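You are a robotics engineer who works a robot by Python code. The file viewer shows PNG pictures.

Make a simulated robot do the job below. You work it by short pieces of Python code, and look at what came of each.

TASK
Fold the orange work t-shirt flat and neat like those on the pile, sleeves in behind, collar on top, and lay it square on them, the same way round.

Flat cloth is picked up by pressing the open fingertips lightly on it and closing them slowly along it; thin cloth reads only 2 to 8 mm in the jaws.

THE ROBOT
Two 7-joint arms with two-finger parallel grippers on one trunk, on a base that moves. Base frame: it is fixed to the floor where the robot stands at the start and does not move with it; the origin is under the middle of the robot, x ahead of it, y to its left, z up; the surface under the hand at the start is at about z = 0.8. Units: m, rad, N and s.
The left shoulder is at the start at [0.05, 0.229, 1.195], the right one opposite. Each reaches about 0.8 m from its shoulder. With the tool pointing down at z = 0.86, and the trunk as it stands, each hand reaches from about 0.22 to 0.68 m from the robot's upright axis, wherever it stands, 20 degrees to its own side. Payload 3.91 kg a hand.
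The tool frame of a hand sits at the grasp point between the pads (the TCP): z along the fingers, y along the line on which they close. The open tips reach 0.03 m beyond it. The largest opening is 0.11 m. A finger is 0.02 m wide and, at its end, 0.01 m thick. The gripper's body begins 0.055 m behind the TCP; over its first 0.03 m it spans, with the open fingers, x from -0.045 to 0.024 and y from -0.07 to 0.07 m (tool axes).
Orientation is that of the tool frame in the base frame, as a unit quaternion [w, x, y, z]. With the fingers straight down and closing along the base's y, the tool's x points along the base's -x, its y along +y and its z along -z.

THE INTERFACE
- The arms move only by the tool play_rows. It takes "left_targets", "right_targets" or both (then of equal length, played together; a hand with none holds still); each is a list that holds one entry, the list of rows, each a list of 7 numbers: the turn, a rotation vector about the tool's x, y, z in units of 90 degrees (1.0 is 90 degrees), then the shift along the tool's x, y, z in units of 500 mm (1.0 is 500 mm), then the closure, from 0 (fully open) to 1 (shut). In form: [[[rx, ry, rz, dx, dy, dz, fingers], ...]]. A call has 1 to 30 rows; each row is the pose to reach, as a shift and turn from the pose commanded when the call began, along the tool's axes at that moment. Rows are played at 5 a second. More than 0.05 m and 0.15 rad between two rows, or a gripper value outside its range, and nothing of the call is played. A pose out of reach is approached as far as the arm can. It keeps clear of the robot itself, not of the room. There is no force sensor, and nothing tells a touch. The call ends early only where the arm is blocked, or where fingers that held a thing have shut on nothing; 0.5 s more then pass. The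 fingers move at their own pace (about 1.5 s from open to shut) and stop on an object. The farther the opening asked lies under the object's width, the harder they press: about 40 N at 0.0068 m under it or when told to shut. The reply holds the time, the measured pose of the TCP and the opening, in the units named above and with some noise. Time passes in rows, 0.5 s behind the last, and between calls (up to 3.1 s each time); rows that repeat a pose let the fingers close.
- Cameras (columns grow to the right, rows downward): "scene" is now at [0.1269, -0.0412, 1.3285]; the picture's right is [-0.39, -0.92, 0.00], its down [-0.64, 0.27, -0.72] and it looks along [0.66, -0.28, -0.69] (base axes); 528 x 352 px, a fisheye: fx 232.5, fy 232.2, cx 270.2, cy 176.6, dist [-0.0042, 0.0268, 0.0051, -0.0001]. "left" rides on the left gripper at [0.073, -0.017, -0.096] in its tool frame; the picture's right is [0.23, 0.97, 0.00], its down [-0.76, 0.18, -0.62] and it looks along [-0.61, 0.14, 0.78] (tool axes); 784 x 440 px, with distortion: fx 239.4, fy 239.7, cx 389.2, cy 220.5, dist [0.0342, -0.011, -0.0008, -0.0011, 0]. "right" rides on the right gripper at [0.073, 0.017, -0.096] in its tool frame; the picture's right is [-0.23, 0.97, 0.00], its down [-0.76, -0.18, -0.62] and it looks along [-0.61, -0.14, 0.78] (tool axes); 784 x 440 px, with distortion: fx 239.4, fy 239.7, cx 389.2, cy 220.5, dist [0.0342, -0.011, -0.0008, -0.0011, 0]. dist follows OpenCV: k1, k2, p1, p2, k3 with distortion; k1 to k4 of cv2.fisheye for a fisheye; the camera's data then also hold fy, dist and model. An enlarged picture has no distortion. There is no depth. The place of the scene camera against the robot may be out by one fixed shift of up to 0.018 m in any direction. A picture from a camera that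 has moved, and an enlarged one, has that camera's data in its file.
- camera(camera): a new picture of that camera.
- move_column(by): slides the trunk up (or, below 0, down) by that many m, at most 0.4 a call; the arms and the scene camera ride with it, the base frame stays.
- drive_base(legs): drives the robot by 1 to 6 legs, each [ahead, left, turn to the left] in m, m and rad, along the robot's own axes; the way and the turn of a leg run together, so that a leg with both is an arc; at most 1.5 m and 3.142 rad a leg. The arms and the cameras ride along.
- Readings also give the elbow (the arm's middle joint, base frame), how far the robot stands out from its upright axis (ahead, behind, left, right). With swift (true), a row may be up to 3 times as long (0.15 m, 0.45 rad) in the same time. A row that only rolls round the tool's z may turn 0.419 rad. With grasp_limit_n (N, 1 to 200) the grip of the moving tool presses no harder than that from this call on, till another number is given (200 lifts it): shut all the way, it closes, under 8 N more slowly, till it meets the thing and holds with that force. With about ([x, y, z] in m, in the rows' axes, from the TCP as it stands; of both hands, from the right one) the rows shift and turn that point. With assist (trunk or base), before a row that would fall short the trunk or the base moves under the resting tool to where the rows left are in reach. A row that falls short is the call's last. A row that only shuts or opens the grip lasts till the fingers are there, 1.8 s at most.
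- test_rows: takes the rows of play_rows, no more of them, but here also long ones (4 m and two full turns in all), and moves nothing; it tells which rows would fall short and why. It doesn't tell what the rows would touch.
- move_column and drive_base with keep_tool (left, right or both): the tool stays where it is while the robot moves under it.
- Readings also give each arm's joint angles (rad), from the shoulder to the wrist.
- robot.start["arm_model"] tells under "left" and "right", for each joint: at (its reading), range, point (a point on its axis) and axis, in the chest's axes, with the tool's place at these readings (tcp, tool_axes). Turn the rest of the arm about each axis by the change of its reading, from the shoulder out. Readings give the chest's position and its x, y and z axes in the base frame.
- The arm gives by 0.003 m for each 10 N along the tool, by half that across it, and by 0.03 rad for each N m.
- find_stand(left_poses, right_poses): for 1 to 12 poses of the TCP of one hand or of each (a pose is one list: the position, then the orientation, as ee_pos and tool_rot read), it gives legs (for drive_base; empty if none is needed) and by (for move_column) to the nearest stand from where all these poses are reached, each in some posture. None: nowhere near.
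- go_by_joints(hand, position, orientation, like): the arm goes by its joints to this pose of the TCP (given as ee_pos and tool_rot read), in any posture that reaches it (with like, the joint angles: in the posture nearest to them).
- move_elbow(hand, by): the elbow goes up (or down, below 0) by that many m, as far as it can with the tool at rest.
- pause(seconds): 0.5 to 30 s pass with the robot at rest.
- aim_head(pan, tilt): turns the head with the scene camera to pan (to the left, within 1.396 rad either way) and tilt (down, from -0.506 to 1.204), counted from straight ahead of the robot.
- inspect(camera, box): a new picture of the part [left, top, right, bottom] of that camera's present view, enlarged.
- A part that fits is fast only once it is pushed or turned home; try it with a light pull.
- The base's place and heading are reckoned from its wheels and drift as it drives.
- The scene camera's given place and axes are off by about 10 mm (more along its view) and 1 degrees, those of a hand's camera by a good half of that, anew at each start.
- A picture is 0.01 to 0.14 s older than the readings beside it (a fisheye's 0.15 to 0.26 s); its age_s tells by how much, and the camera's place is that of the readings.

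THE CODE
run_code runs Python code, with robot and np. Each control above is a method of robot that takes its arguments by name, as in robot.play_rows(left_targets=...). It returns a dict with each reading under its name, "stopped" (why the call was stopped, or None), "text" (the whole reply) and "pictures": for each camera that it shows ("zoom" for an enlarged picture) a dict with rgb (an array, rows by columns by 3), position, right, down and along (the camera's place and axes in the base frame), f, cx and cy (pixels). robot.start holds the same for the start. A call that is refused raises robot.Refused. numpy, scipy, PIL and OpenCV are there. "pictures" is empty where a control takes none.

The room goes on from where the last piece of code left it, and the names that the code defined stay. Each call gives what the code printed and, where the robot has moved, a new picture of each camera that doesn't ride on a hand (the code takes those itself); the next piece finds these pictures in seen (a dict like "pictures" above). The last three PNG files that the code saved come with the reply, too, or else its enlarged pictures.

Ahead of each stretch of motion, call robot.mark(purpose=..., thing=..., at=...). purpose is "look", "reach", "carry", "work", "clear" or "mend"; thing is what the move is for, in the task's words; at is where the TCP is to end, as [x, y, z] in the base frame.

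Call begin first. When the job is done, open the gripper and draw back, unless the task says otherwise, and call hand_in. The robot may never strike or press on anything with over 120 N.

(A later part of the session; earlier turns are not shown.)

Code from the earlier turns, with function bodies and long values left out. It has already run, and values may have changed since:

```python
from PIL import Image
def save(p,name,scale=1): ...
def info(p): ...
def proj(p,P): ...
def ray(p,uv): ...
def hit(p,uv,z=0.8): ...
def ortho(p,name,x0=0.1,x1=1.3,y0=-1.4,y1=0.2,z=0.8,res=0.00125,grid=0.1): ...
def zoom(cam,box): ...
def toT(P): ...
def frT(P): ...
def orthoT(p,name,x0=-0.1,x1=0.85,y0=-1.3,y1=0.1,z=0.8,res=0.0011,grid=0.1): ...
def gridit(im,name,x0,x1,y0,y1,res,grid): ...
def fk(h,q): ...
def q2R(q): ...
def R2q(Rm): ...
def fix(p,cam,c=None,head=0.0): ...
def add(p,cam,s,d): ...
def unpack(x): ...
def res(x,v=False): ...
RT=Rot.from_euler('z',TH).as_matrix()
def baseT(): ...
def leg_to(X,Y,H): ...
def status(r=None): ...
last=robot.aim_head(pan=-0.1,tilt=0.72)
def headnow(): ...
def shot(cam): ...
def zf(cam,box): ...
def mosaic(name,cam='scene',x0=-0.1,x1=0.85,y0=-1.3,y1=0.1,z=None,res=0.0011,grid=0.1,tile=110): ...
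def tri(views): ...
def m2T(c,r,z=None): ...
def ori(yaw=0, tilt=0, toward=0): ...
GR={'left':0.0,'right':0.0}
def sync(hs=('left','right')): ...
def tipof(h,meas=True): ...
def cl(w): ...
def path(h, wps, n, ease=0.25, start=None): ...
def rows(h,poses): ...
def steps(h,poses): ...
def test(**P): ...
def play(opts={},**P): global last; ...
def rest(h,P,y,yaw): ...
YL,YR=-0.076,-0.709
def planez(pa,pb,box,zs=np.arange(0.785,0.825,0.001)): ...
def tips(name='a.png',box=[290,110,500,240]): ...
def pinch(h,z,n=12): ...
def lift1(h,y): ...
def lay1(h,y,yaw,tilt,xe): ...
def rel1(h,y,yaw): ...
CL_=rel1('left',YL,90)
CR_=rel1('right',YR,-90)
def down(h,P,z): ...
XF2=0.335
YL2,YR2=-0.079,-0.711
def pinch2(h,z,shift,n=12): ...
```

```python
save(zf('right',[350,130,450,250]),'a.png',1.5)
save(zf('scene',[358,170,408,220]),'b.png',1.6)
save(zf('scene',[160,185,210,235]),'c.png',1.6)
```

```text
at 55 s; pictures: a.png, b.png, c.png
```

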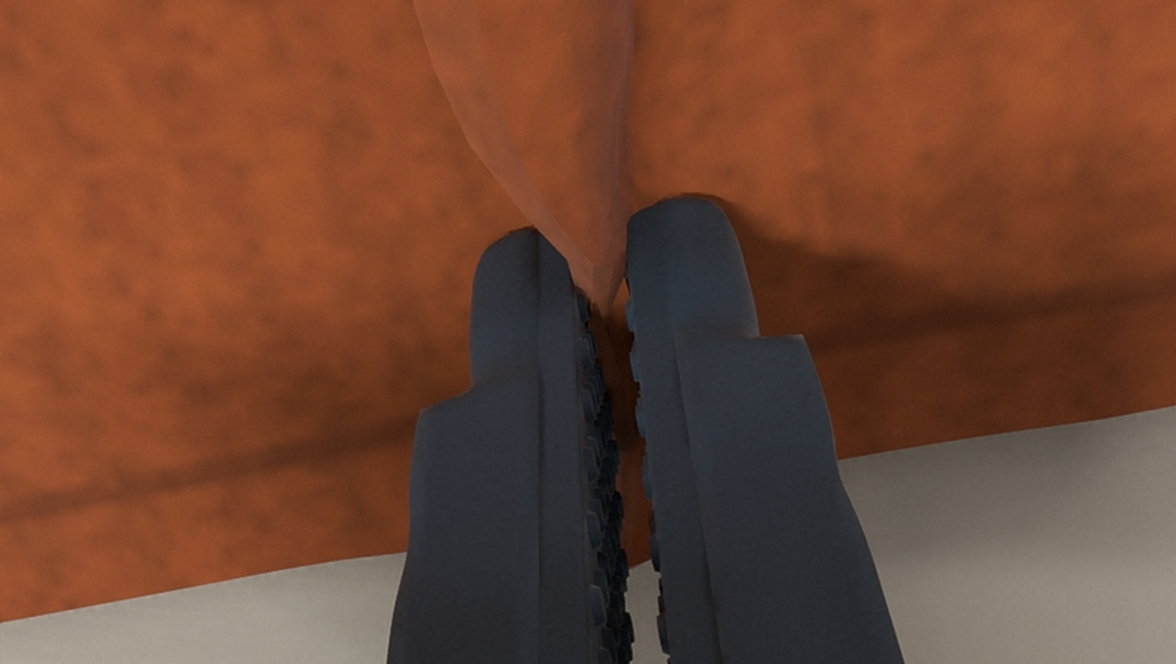

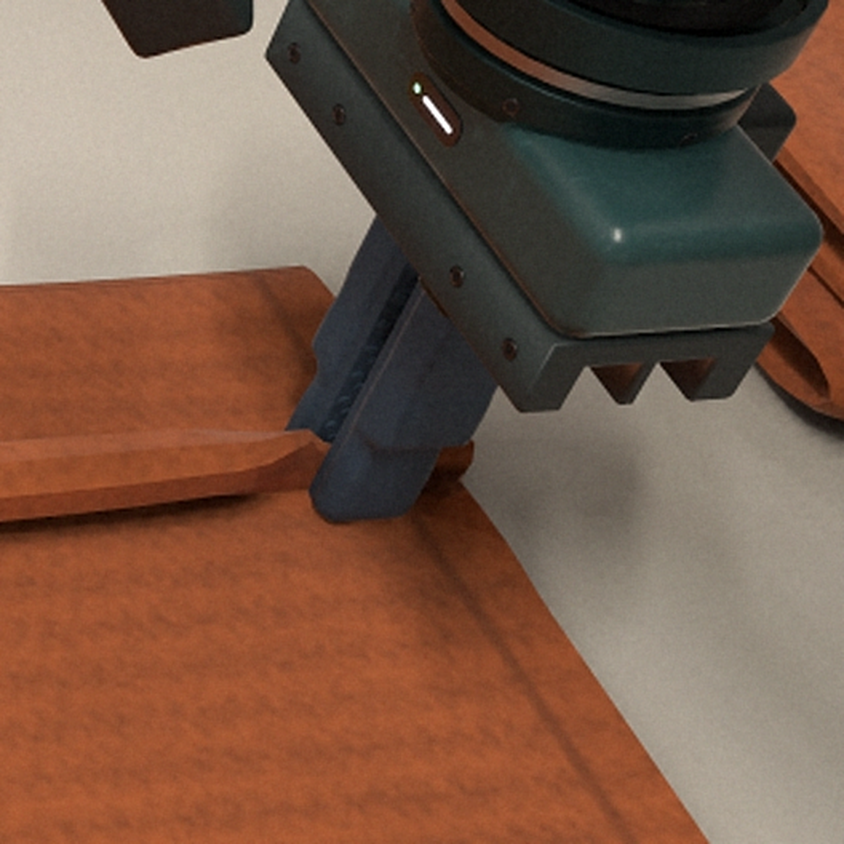

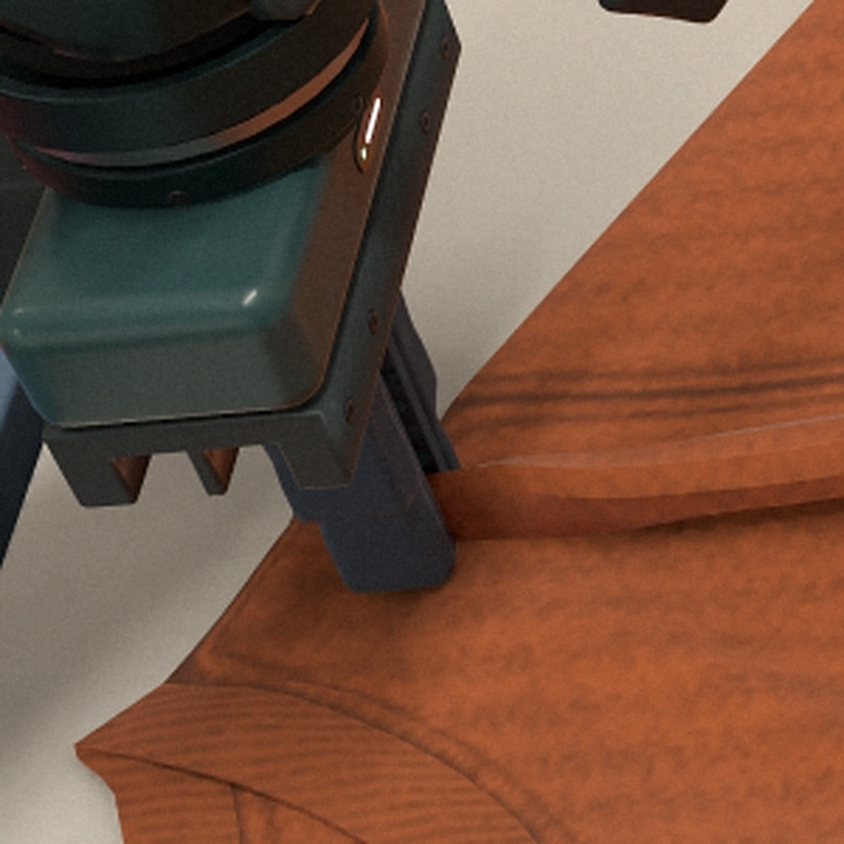

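```python
def lift2(h,y,yaw): return path(h,[(0.2,[0.281,y,0.856],None,None),(0.52,[0.205,y,0.946],None,None),(0.78,[0.135,y,1.008],None,None),(1,[0.072,y,1.043],ori(yaw,8,180),None)],18)
AL=lift2('left',YL2+0.002,90); AR=lift2('right',YR2-0.002,-90)
t=robot.test_rows(left_targets=[rows('left',AL)],right_targets=[rows('right',AR)]); print(t['text'])
if 'every row' in t['text']:
    robot.mark(purpose='work',thing='orange t-shirt: fold the far side and sleeve in behind',at=frT([0.32,YL2,0.845]).tolist())
    play(left=AL,right=AR)
    Image.fromarray(np.vstack([shot('left')['rgb'],shot('right')['rgb']])).save('a.png')
    Z=zf('scene',[60,100,500,352]); save(Z,'b.png',2)
```

```text
every row is in reach
left tip [0.0727, -0.0769, 1.0428] err [0.0007, 0.0001, -0.0002] w 0.0048 elbow [-0.05   0.18   1.228] q [1.773, 1.061, -1.566, 2.157, -1.26, 1.73, -0.452]
right tip [0.0722, -0.7134, 1.0432] err [0.0002, -0.0004, 0.0002] w 0.0037 elbow [-0.162 -0.846  1.206] q [1.826, 1.473, -1.618, 1.993, -1.391, 1.868, -1.018]
at 60 s; pictures: scene, a.png, b.png
```

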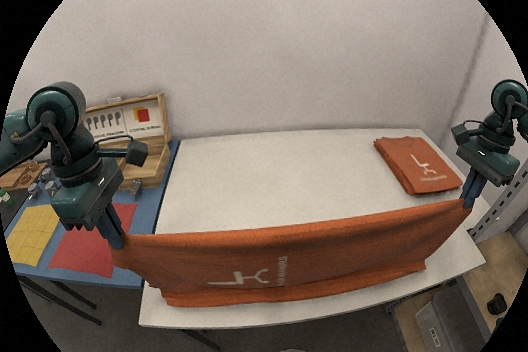

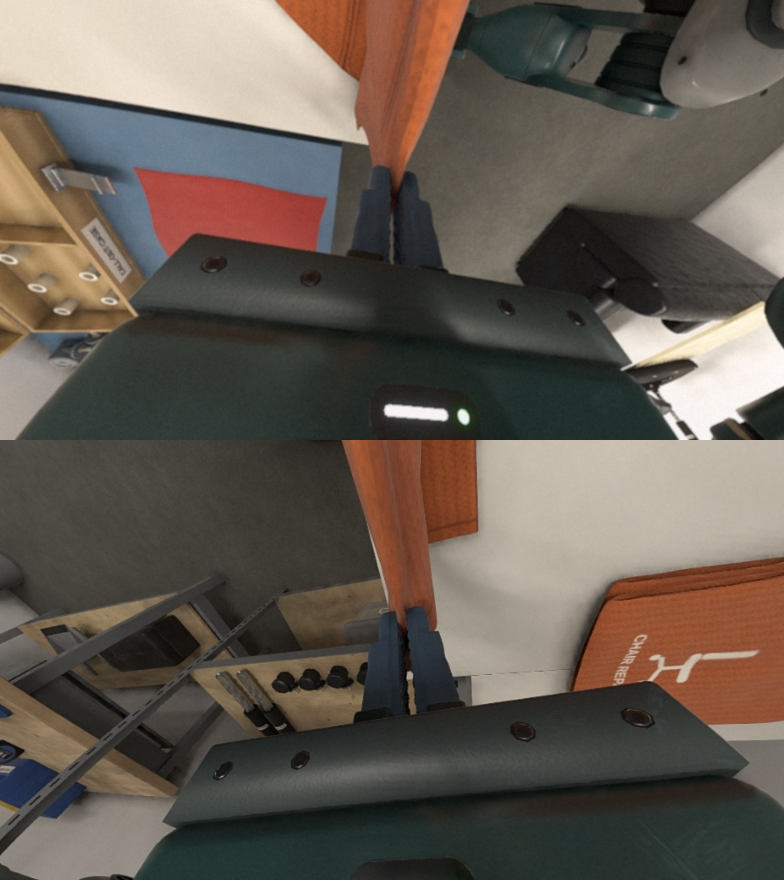

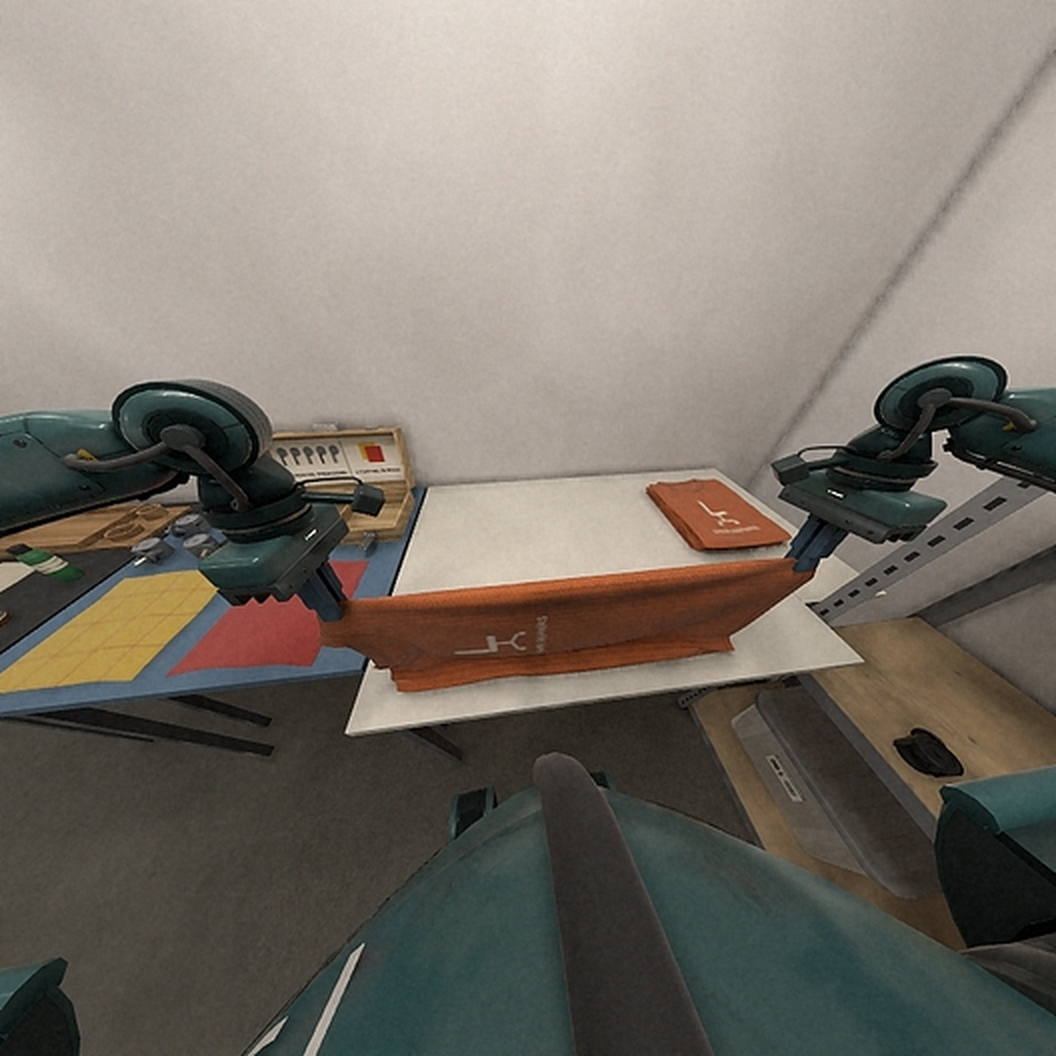

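```python
Za=zf('left',[200,0,600,60]); save(Za,'a.png',1.6)
Zb=zf('left',[430,0,784,100]); save(Zb,'b.png',1.6)
Zc=zf('right',[0,0,500,60]); save(Zc,'c.png',1.6)
```

```text
at 60 s; pictures: a.png, b.png, c.png
```

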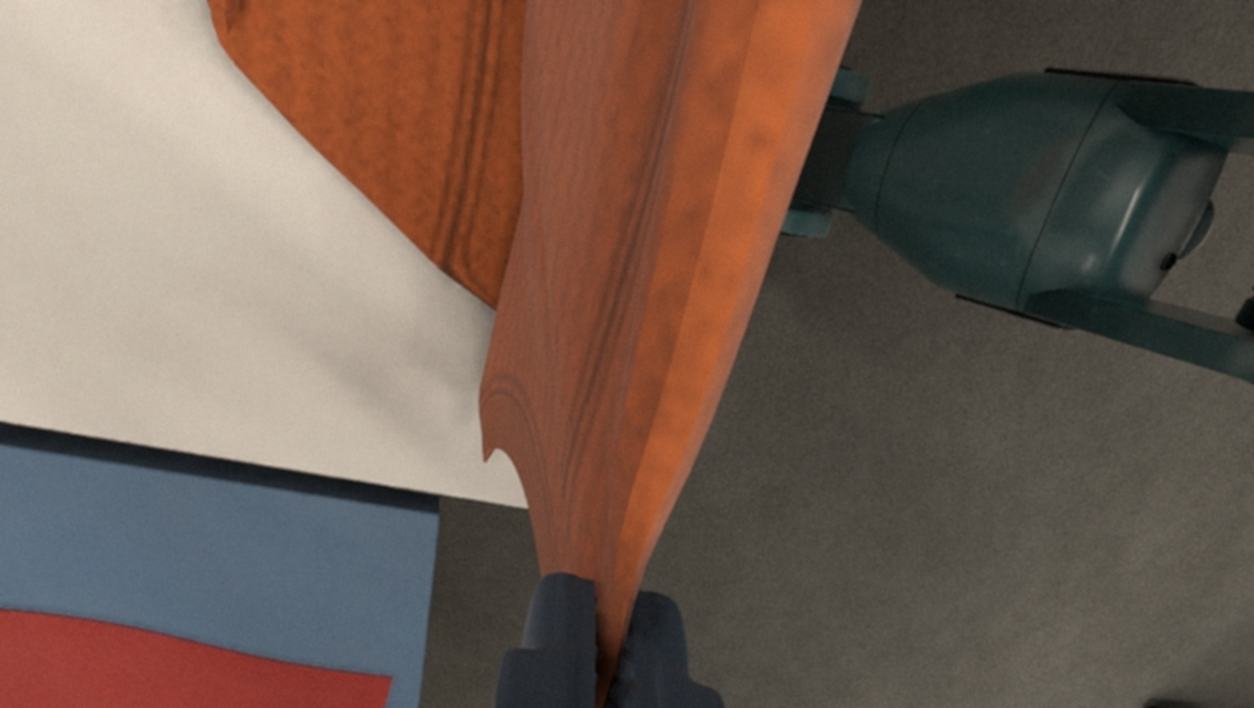

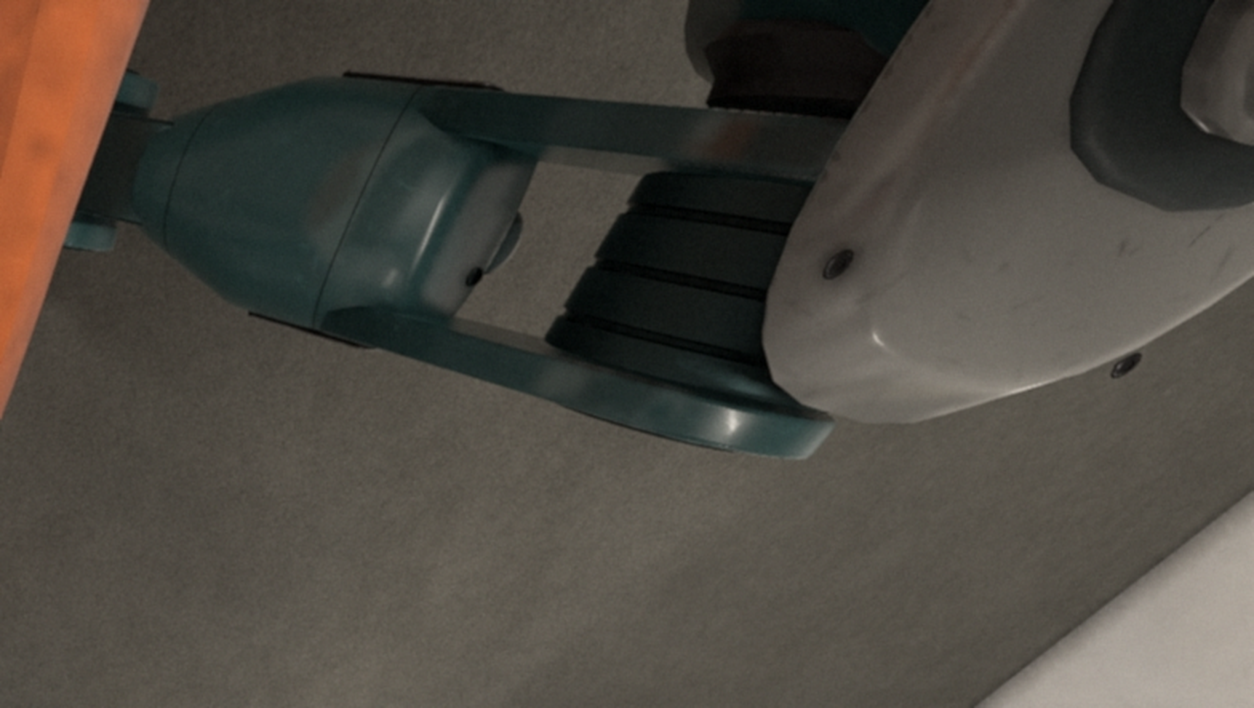

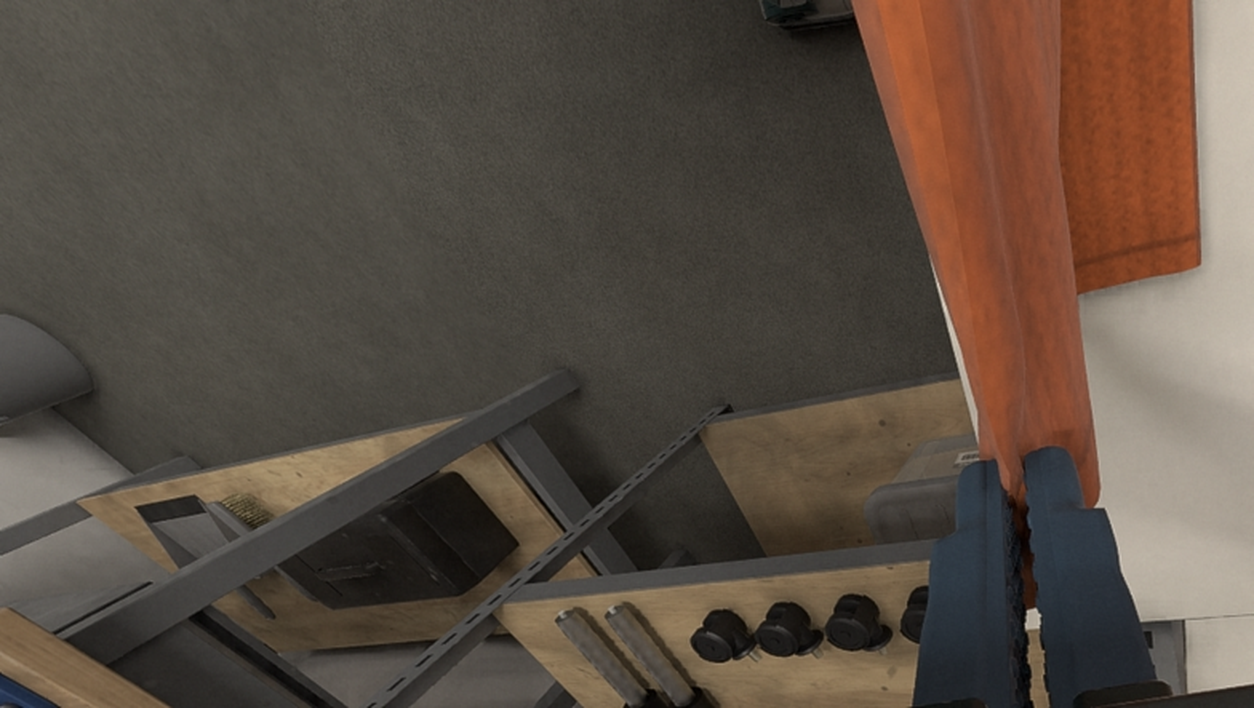

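```python
Za=zf('left',[0,0,784,20]); save(Za,'a.png',1.8)
orthoT(Za,'b.png',x0=-0.05,x1=0.4,y0=-0.4,y1=0.05,z=0.806,res=0.0005,grid=0.05)
Zd=zf('scene',[150,300,420,352]); save(Zd,'c.png',2)
for z in (0.7,0.8,0.9): print(z,toT(hit(Zb,np.array([[765,330],[900,20],[135,190]])/1.6,z)))
```

```text
0.7 [[-0.504 -0.182  0.7  ]
 [-0.439 -0.304  0.7  ]
 [-0.092 -0.158  0.7  ]]
0.8 [[-0.374 -0.175  0.8  ]
 [-0.323 -0.271  0.8  ]
 [-0.049 -0.156  0.8  ]]
0.9 [[-0.245 -0.168  0.9  ]
 [-0.208 -0.238  0.9  ]
 [-0.007 -0.154  0.9  ]]
at 60 s; pictures: a.png, b.png, c.png
```

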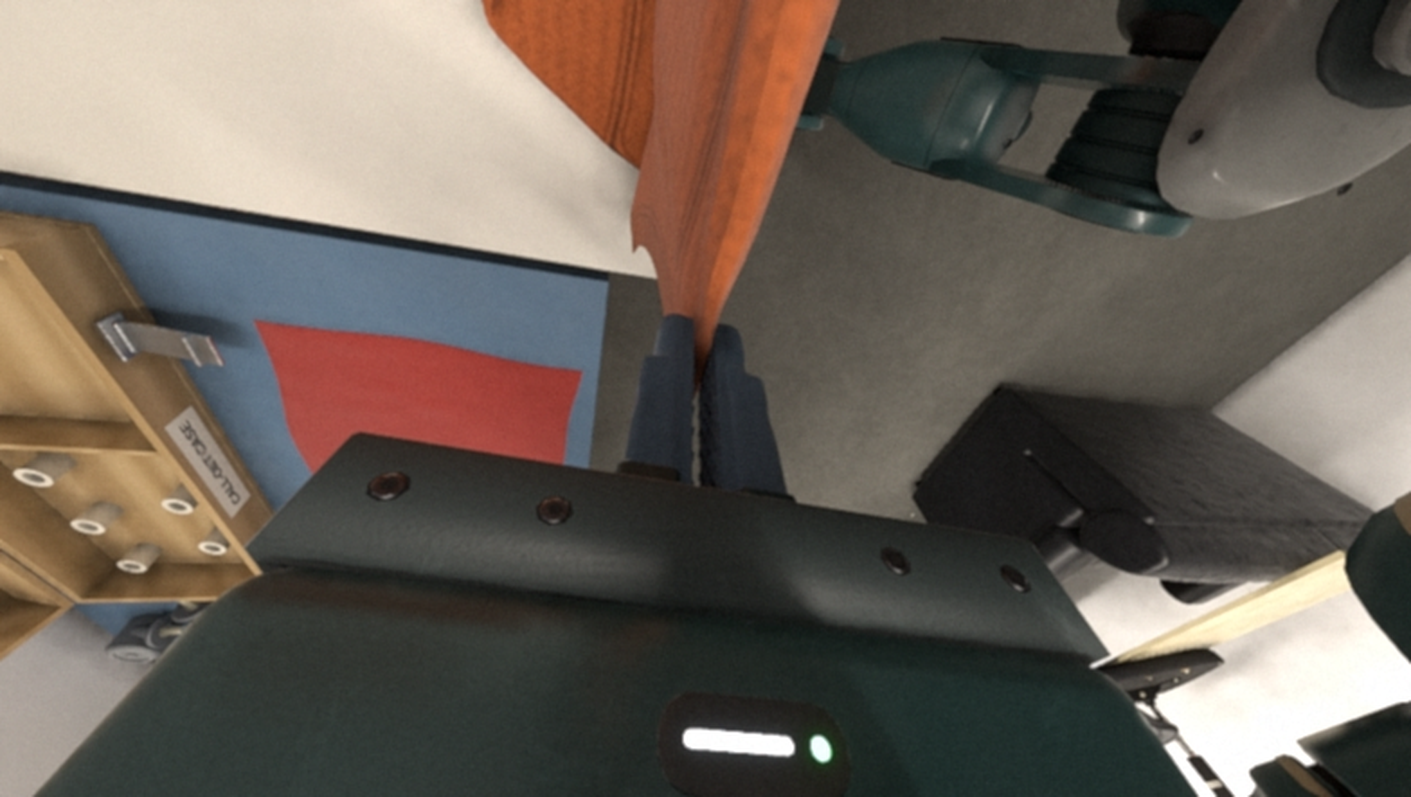

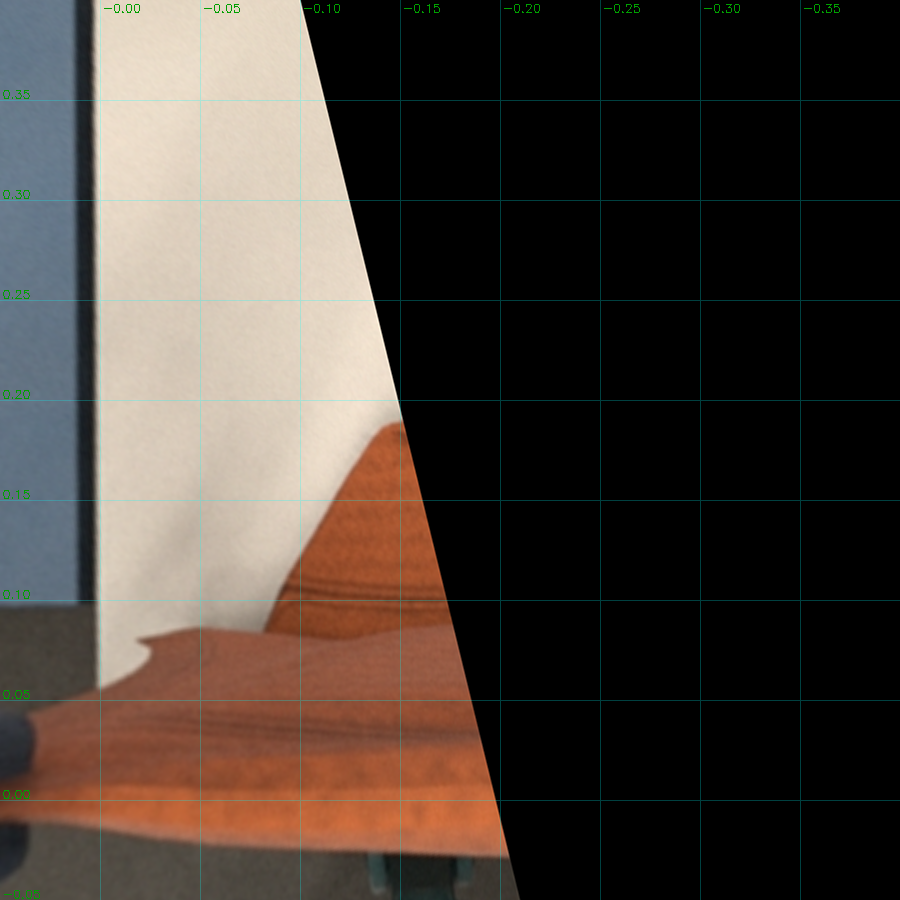

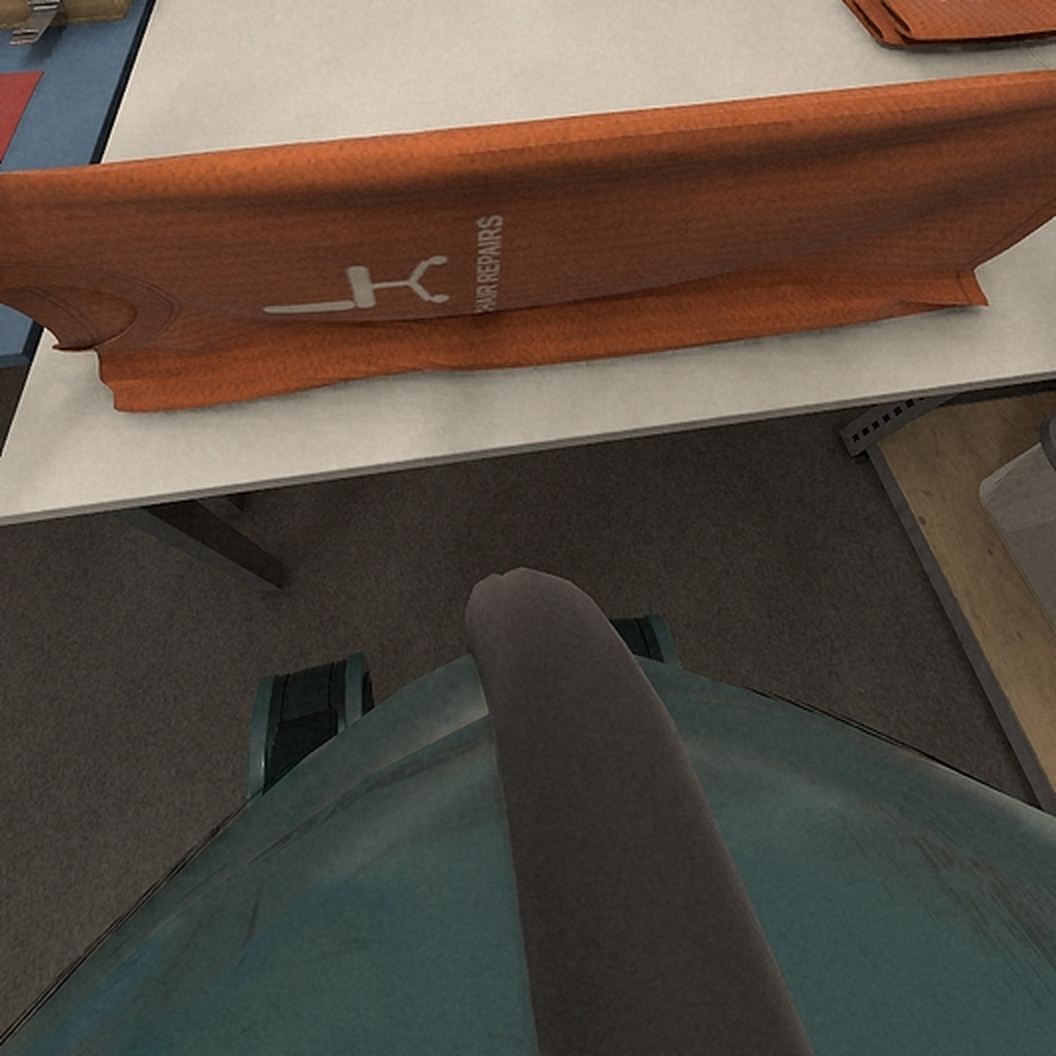

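```python
Za=zf('left',[240,0,370,70]); save(Za,'a.png',1.6)
Ze=zf('scene',[100,200,260,320]); save(Ze,'b.png',2)
```

```text
at 60 s; pictures: a.png, b.png
```

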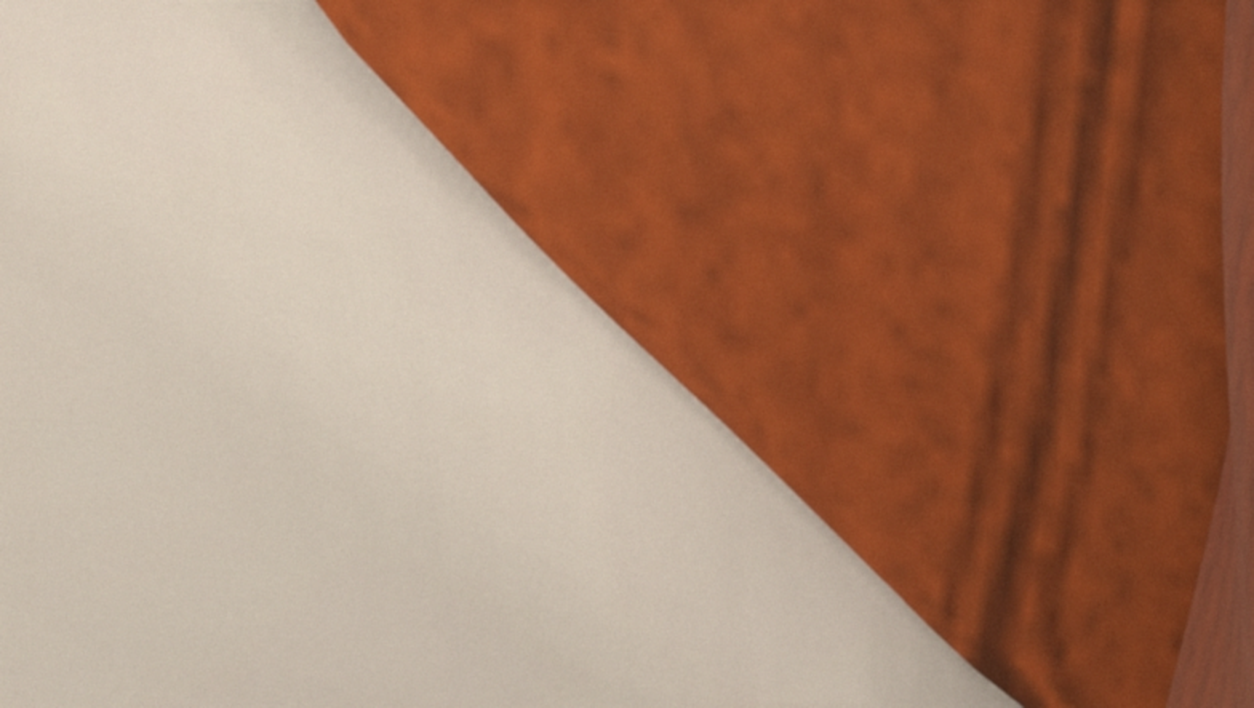

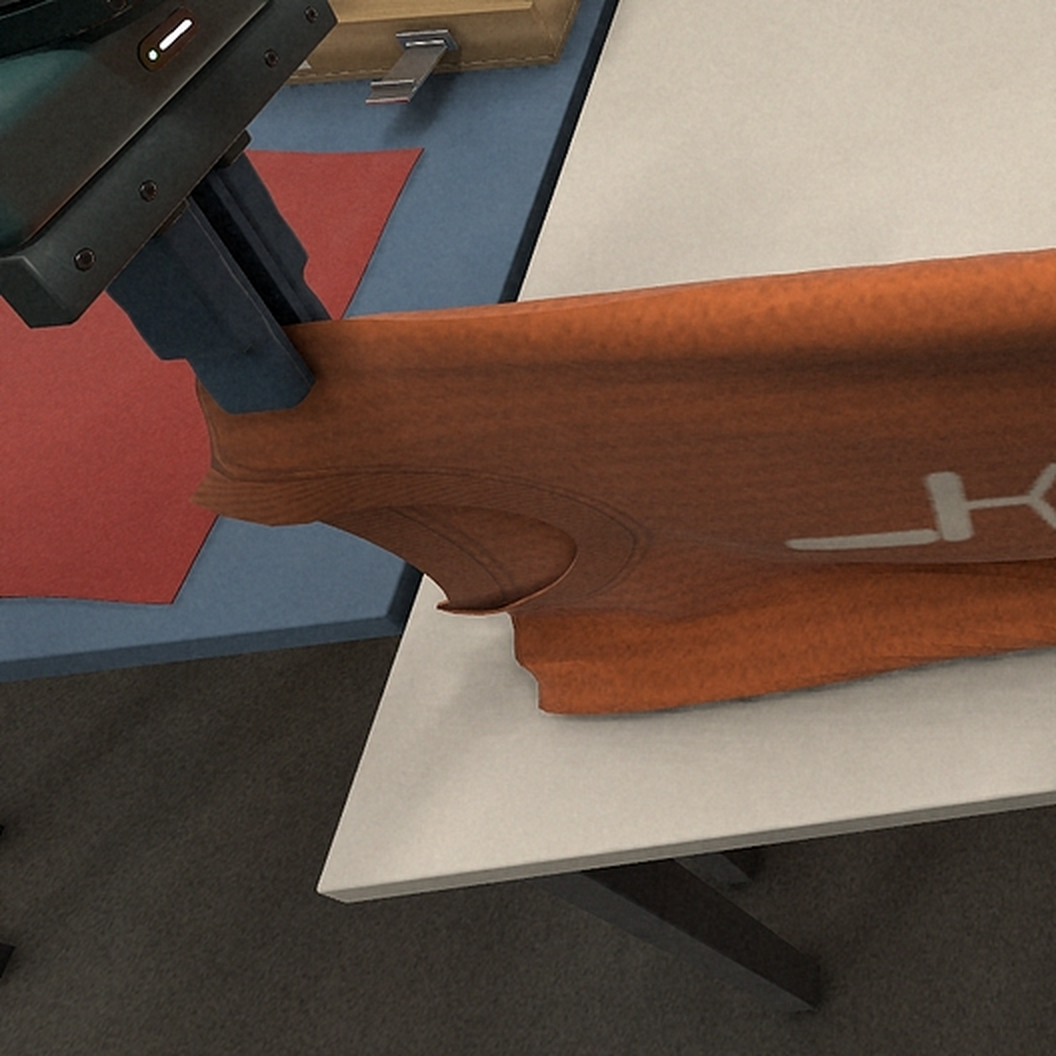

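```python
print('near flap hem corner',toT(hit(Zc,np.array([1200,265])/1.6,0.806)))
def lift3(h,y,yaw,tl): return path(h,[(0.25,[0.085,y,1.11],ori(yaw,tl*0.15,0),None),(1,[0.225,y,1.31],ori(yaw,tl,0),None)],13)
for tl in (20,30,40):
    AL=lift3('left',YL2+0.002,90,tl); AR=lift3('right',YR2-0.002,-90,tl)
    t=robot.test_rows(left_targets=[rows('left',AL)],right_targets=[rows('right',AR)]); print(tl,t['text'])
    if 'every row' in t['text']: break
if 'every row' in t['text']:
    robot.mark(purpose='mend',thing='orange t-shirt: let the turned-up near sleeve hang straight',at=frT([0.21,YL2,1.335]).tolist())
    play(left=AL,right=AR)
    Image.fromarray(np.vstack([shot('left')['rgb'],shot('right')['rgb']])).save('a.png')
    Z=zf('scene',[100,20,460,330]); save(Z,'b.png',2)
```

```text
near flap hem corner [[ 0.152 -0.735  0.806]]
20 every row is in reach
left tip [0.2254, -0.0775, 1.3096] err [0.0004, -0.0005, -0.0004] w 0.0046 elbow [-0.028  0.106  1.358] q [2.29, 0.71, -1.566, 1.431, -1.311, 1.852, -0.819]
right tip [0.2253, -0.7129, 1.31] err [0.0003, 0.0001, -0.0] w 0.0037 elbow [-0.068 -0.783  1.324] q [2.306, 0.967, -1.583, 1.265, -1.447, 1.932, -1.248]
at 64 s; pictures: scene, a.png, b.png
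```

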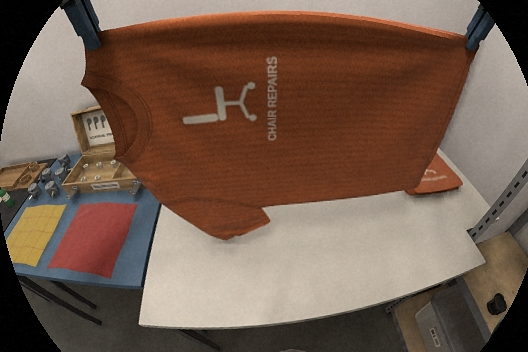

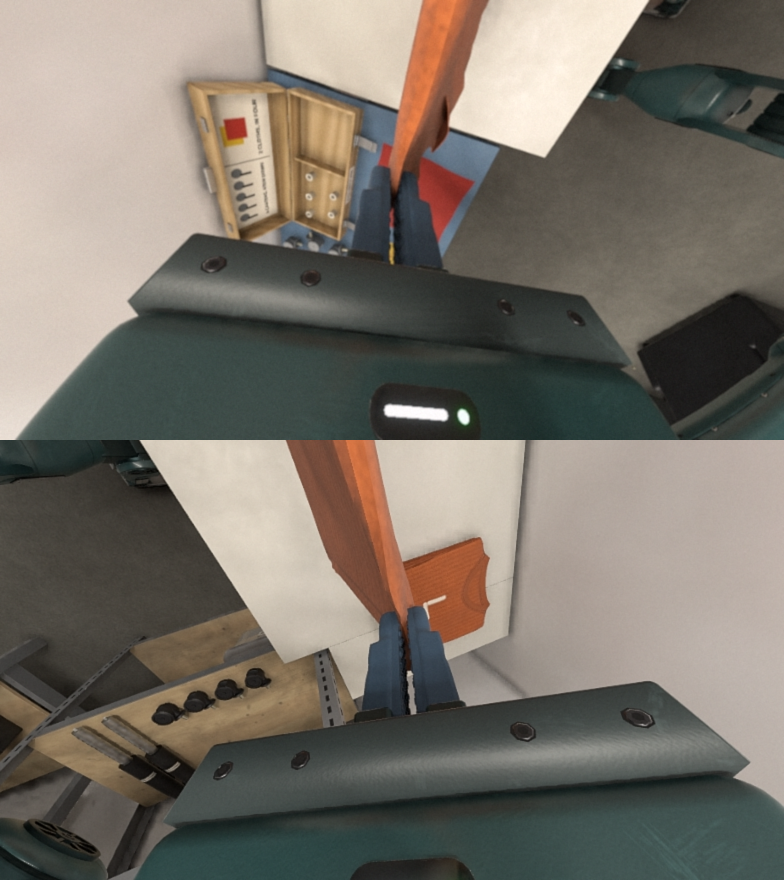

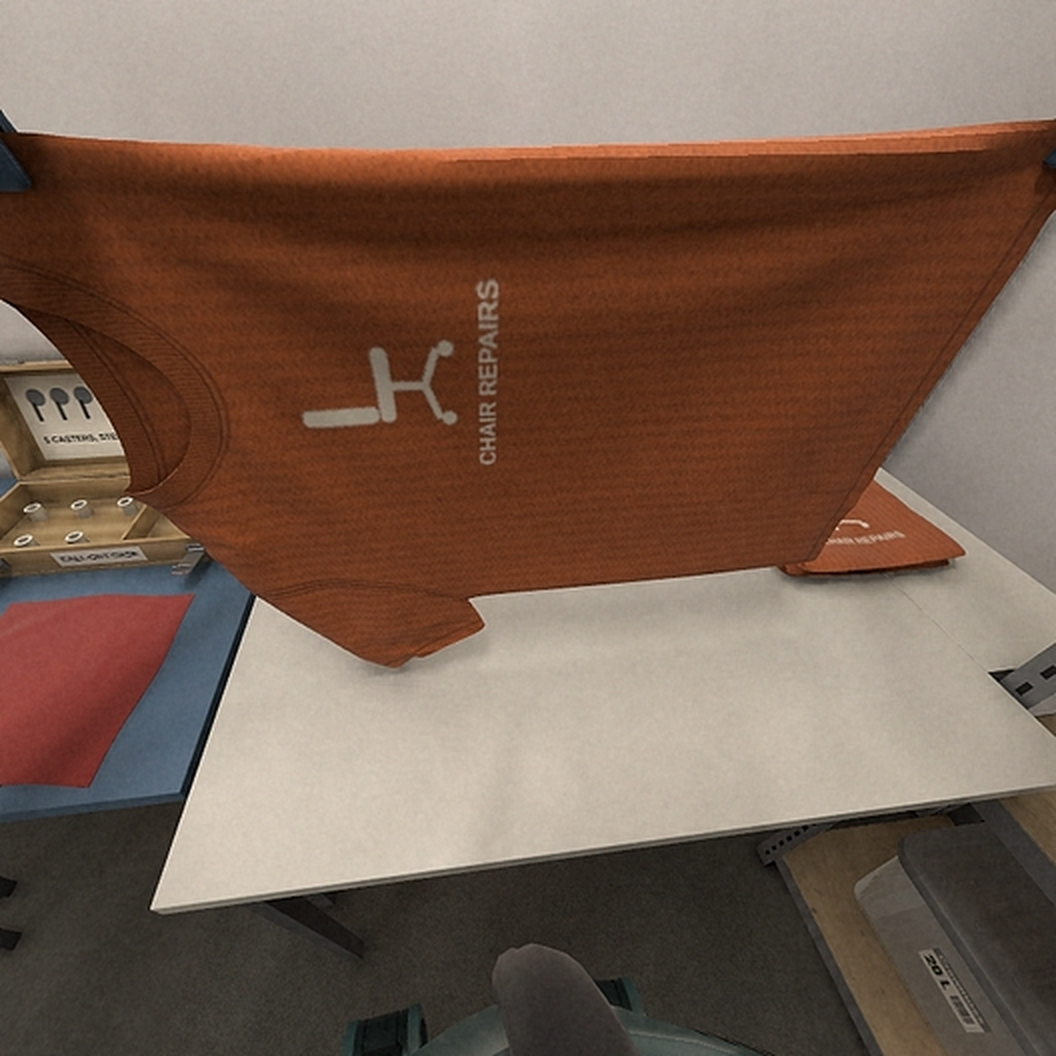

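```python
Z=zf('scene',[190,190,280,260]); save(Z,'a.png',2)
Sn=shot('scene')
def onplaneX(p,uv,X):
    d=ray(p,uv)@RT; o=toT(p['position']); return o+d*((X-o[0])/d[:,:1])
print(onplaneX(Sn,[[226,239],[270,222],[266,207],[405,191]],0.225))
```

```text
[[ 0.225 -0.218  0.828]
 [ 0.225 -0.332  0.887]
 [ 0.225 -0.323  0.943]
 [ 0.225 -0.682  0.947]]
at 65 s; pictures: a.png
```

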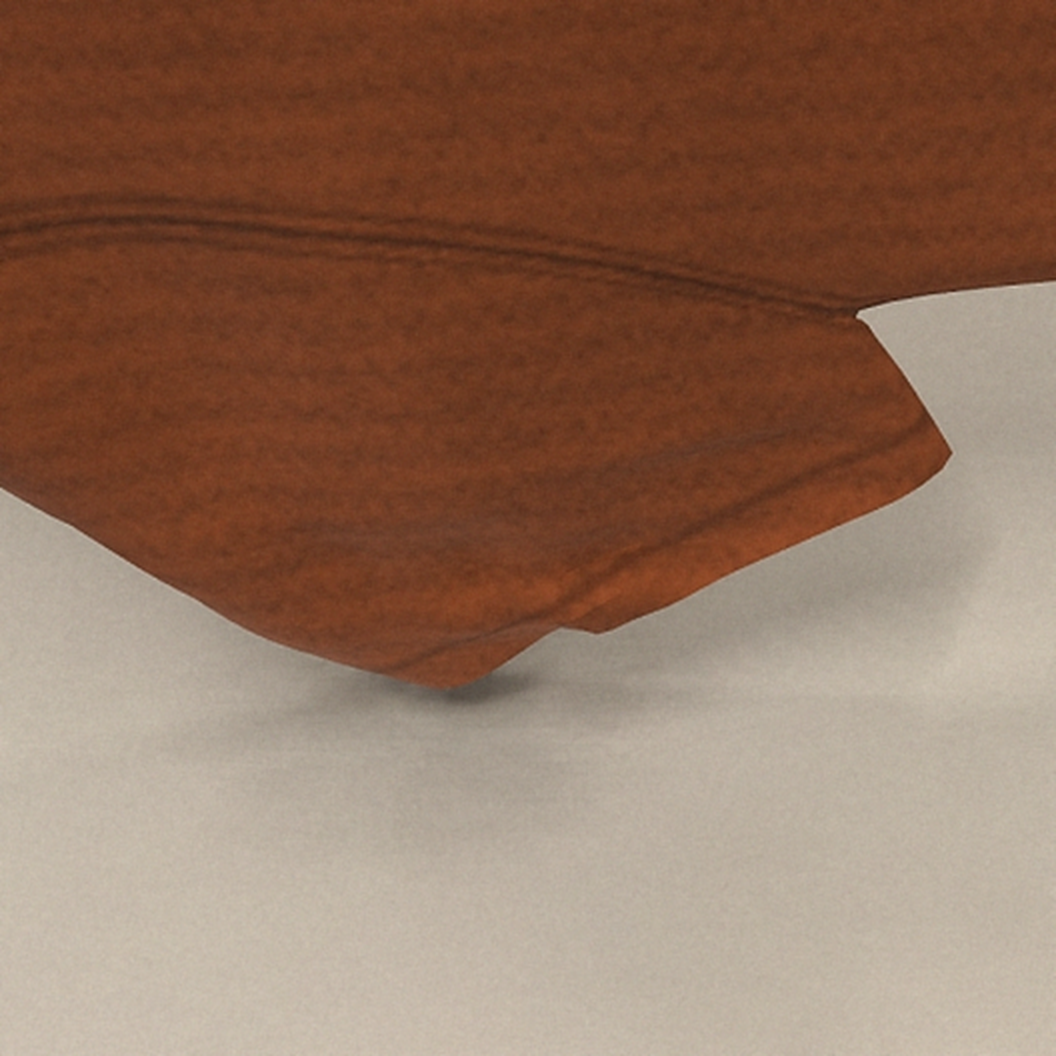

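```python
robot.mark(purpose='work',thing='orange t-shirt: lay the near sleeve and side flat, to lie behind',at=frT([0.045,YL2,1.08]).tolist())
t0=last['clock']
last=robot.drive_base(legs=[[0.07,0,0]]); status(); print('took',last['clock']-t0); sync()
yl,yr=tipof('left')[1],tipof('right')[1]; x0=tipof('left')[0]; print(x0,yl,yr)
YL2,YR2=-0.077,-0.713
def lay2(h,y,yaw): return path(h,[(0.16,[x0-0.045,y,1.277],ori(yaw,18,0),None),(0.5,[x0-0.135,y,1.187],ori(yaw,8,0),None),(1,[0.042,y,1.055],ori(yaw,10,180),None)],17)
BL=lay2('left',YL2,90); BR=lay2('right',YR2,-90)
t=robot.test_rows(left_targets=[rows('left',BL)],right_targets=[rows('right',BR)]); print(t['text'])
if 'every row' in t['text'] and not last['stopped']:
    play(left=BL,right=BR)
    Za=zf('left',[200,0,600,60]); Zc=zf('right',[200,0,600,60])
    a=orthoT(Za,None,x0=-0.05,x1=0.35,y0=-0.25,y1=0.05,z=0.806,res=0.0005,grid=0.05); b=orthoT(Zc,None,x0=-0.05,x1=0.35,y0=-0.85,y1=-0.55,z=0.806,res=0.0005,grid=0.05)
    Image.fromarray(np.hstack([a,b])).save('a.png')
    Z=zf('scene',[90,150,480,352]); save(Z,'b.png',2)
```

```text
t 66.5 stopped None base [-0.193 -0.309  0.004] chest z 1.1947 out [0.51, 0.3, 0.48, 0.53]
left [0.2844, -0.0769, 1.3379] z [ 0.34 -0.01 -0.94] x [-0. -1.  0.] w 0.0046 elbow [0.042 0.106 1.358] q [2.29, 0.709, -1.566, 1.429, -1.312, 1.852, -0.819]
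right [0.2841, -0.7122, 1.3381] z [ 0.34  0.   -0.94] x [-0.  1.  0.] w 0.0037 elbow [ 0.001 -0.783  1.323] q [2.306, 0.97, -1.583, 1.272, -1.447, 1.93, -1.244]
took 3.5
0.29452853637621346 -0.07709830206094548 -0.7121153736440329
right hand would fall short: row 12, 13, 14, 15, 16, 17 (row 12: joint 1, 6 at its end (1 is at the shoulder); short by 0.022 m and 0.035 rad; another posture of the arm reaches the last pose; with assist the robot looks for a place from which the rows are in reach)
at 67 s; pictures: scene
```

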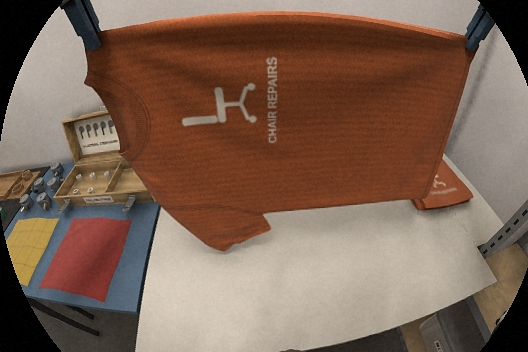

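```python
def lay2(h,y,yaw,t1,t2,xe=0.042): return path(h,[(0.16,[x0-0.045,y,1.277],ori(yaw,20,0),None),(0.5,[x0-0.135,y,1.187],ori(yaw,t1,0),None),(1,[xe,y,1.055],ori(yaw,t2,0),None)],17)
def lay3(h,y,yaw,tl,xe,start=None): return path(h,[(0.12,[0.08,y,1.047],None,None),(0.3,[0.128,y,1.005],ori(yaw,tl*0.25,180),None),(0.7,[0.235,y,0.897],ori(yaw,tl,180),None),(1,[xe,y,0.824],ori(yaw,tl,180),None)],19,start=start)
for t1,t2,xe in ((15,0,0.04),(20,5,0.04),(20,10,0.04),(15,0,0.06),(15,-5,0.06)):
    BL=lay2('left',YL2,90,t1,t2,xe); BR=lay2('right',YR2,-90,t1,t2,xe)
    print(t1,t2,xe); test(left=BL+lay3('left',YL2,90,25,0.315,BL[-1]),right=BR+lay3('right',YR2,-90,25,0.315,BR[-1]))
```

```text
15 0 0.04
left max step (np.float64(0.028), 0.055)
right max step (np.float64(0.028), 0.055)
left hand would fall short: row 7, 8, 9 (row 7: joint 4 at its end (1 is at the shoulder); short by 0.006 m and 0.0 rad; another posture of the arm reaches the last pose; with assist the robot looks for a place from which the rows are in reach)
20 5 0.04
left max step (np.float64(0.029), 0.073)
right max step (np.float64(0.029), 0.073)
left hand would fall short: row 7, 8, 9, 10 (row 7: joint 4 at its end (1 is at the shoulder); short by 0.032 m and 0.052 rad; another posture of the arm reaches the last pose; with assist the robot looks for a place from which the rows are in reach)
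20 10 0.04
left max step (np.float64(0.029), 0.105)
right max step (np.float64(0.029), 0.105)
left hand would fall short: row 7, 8, 9, 10 (row 7: joint 4 at its end (1 is at the shoulder); short by 0.046 m and 0.035 rad; another posture of the arm reaches the last pose; with assist the robot looks for a place from which the rows are in reach)
15 0 0.06
left max step (np.float64(0.028), 0.055)
right max step (np.float64(0.028), 0.055)
left hand would fall short: row 8, 9 (row 8: joint 4 at its end (1 is at the shoulder); short by 0.008 m and 0.017 rad; another posture of the arm reaches the last pose; with assist the robot looks for a place from which the rows are in reach)
15 -5 0.06
left max step (np.float64(0.028), 0.055)
right max step (np.float64(0.028), 0.055)
every row is in reach
at 69 s; pictures: scene
```

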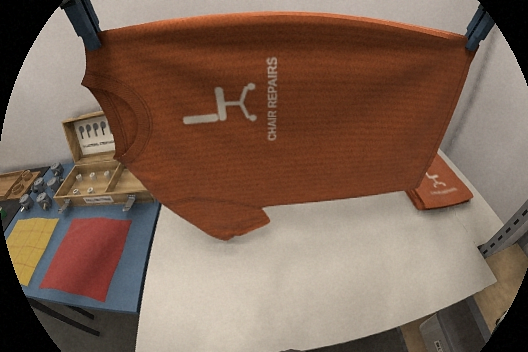

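```python
BL=lay2('left',YL2,90,8,-13,0.048); BR=lay2('right',YR2,-90,15,-2,0.048)
t=robot.test_rows(left_targets=[rows('left',BL)],right_targets=[rows('right',BR)]); print(t['text'])
test(left=BL+lay3('left',YL2,90,25,0.325,BL[-1]),right=BR+lay3('right',YR2,-90,25,0.325,BR[-1]))
def ends(name):
    global Za,Zc
    Za=zf('left',[200,0,600,60]); Zc=zf('right',[200,0,600,60])
    a=orthoT(Za,None,x0=-0.05,x1=0.35,y0=-0.25,y1=0.05,z=0.806,res=0.0005,grid=0.05); b=orthoT(Zc,None,x0=-0.05,x1=0.35,y0=-0.85,y1=-0.55,z=0.806,res=0.0005,grid=0.05)
    Image.fromarray(np.hstack([a,b])).save(name)
if 'every row' in t['text']:
    play(left=BL,right=BR); ends('a.png')
    Z=zf('scene',[90,150,480,352]); save(Z,'b.png',2)
```

```text
every row is in reach
left max step (np.float64(0.027), 0.055)
right max step (np.float64(0.028), 0.055)
every row is in reach
left tip [0.0486, -0.0768, 1.0546] err [0.0006, 0.0002, -0.0004] w 0.0046 elbow [-0.024  0.198  1.259] q [2.093, 1.176, -1.813, 2.421, -1.051, 1.66, -0.339]
right tip [0.0483, -0.7131, 1.0551] err [0.0003, -0.0001, 0.0001] w 0.0037 elbow [-0.192 -0.844  1.167] q [2.042, 1.826, -1.644, 2.337, -1.358, 1.953, -1.009]
at 74 s; pictures: scene, a.png, b.png
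```

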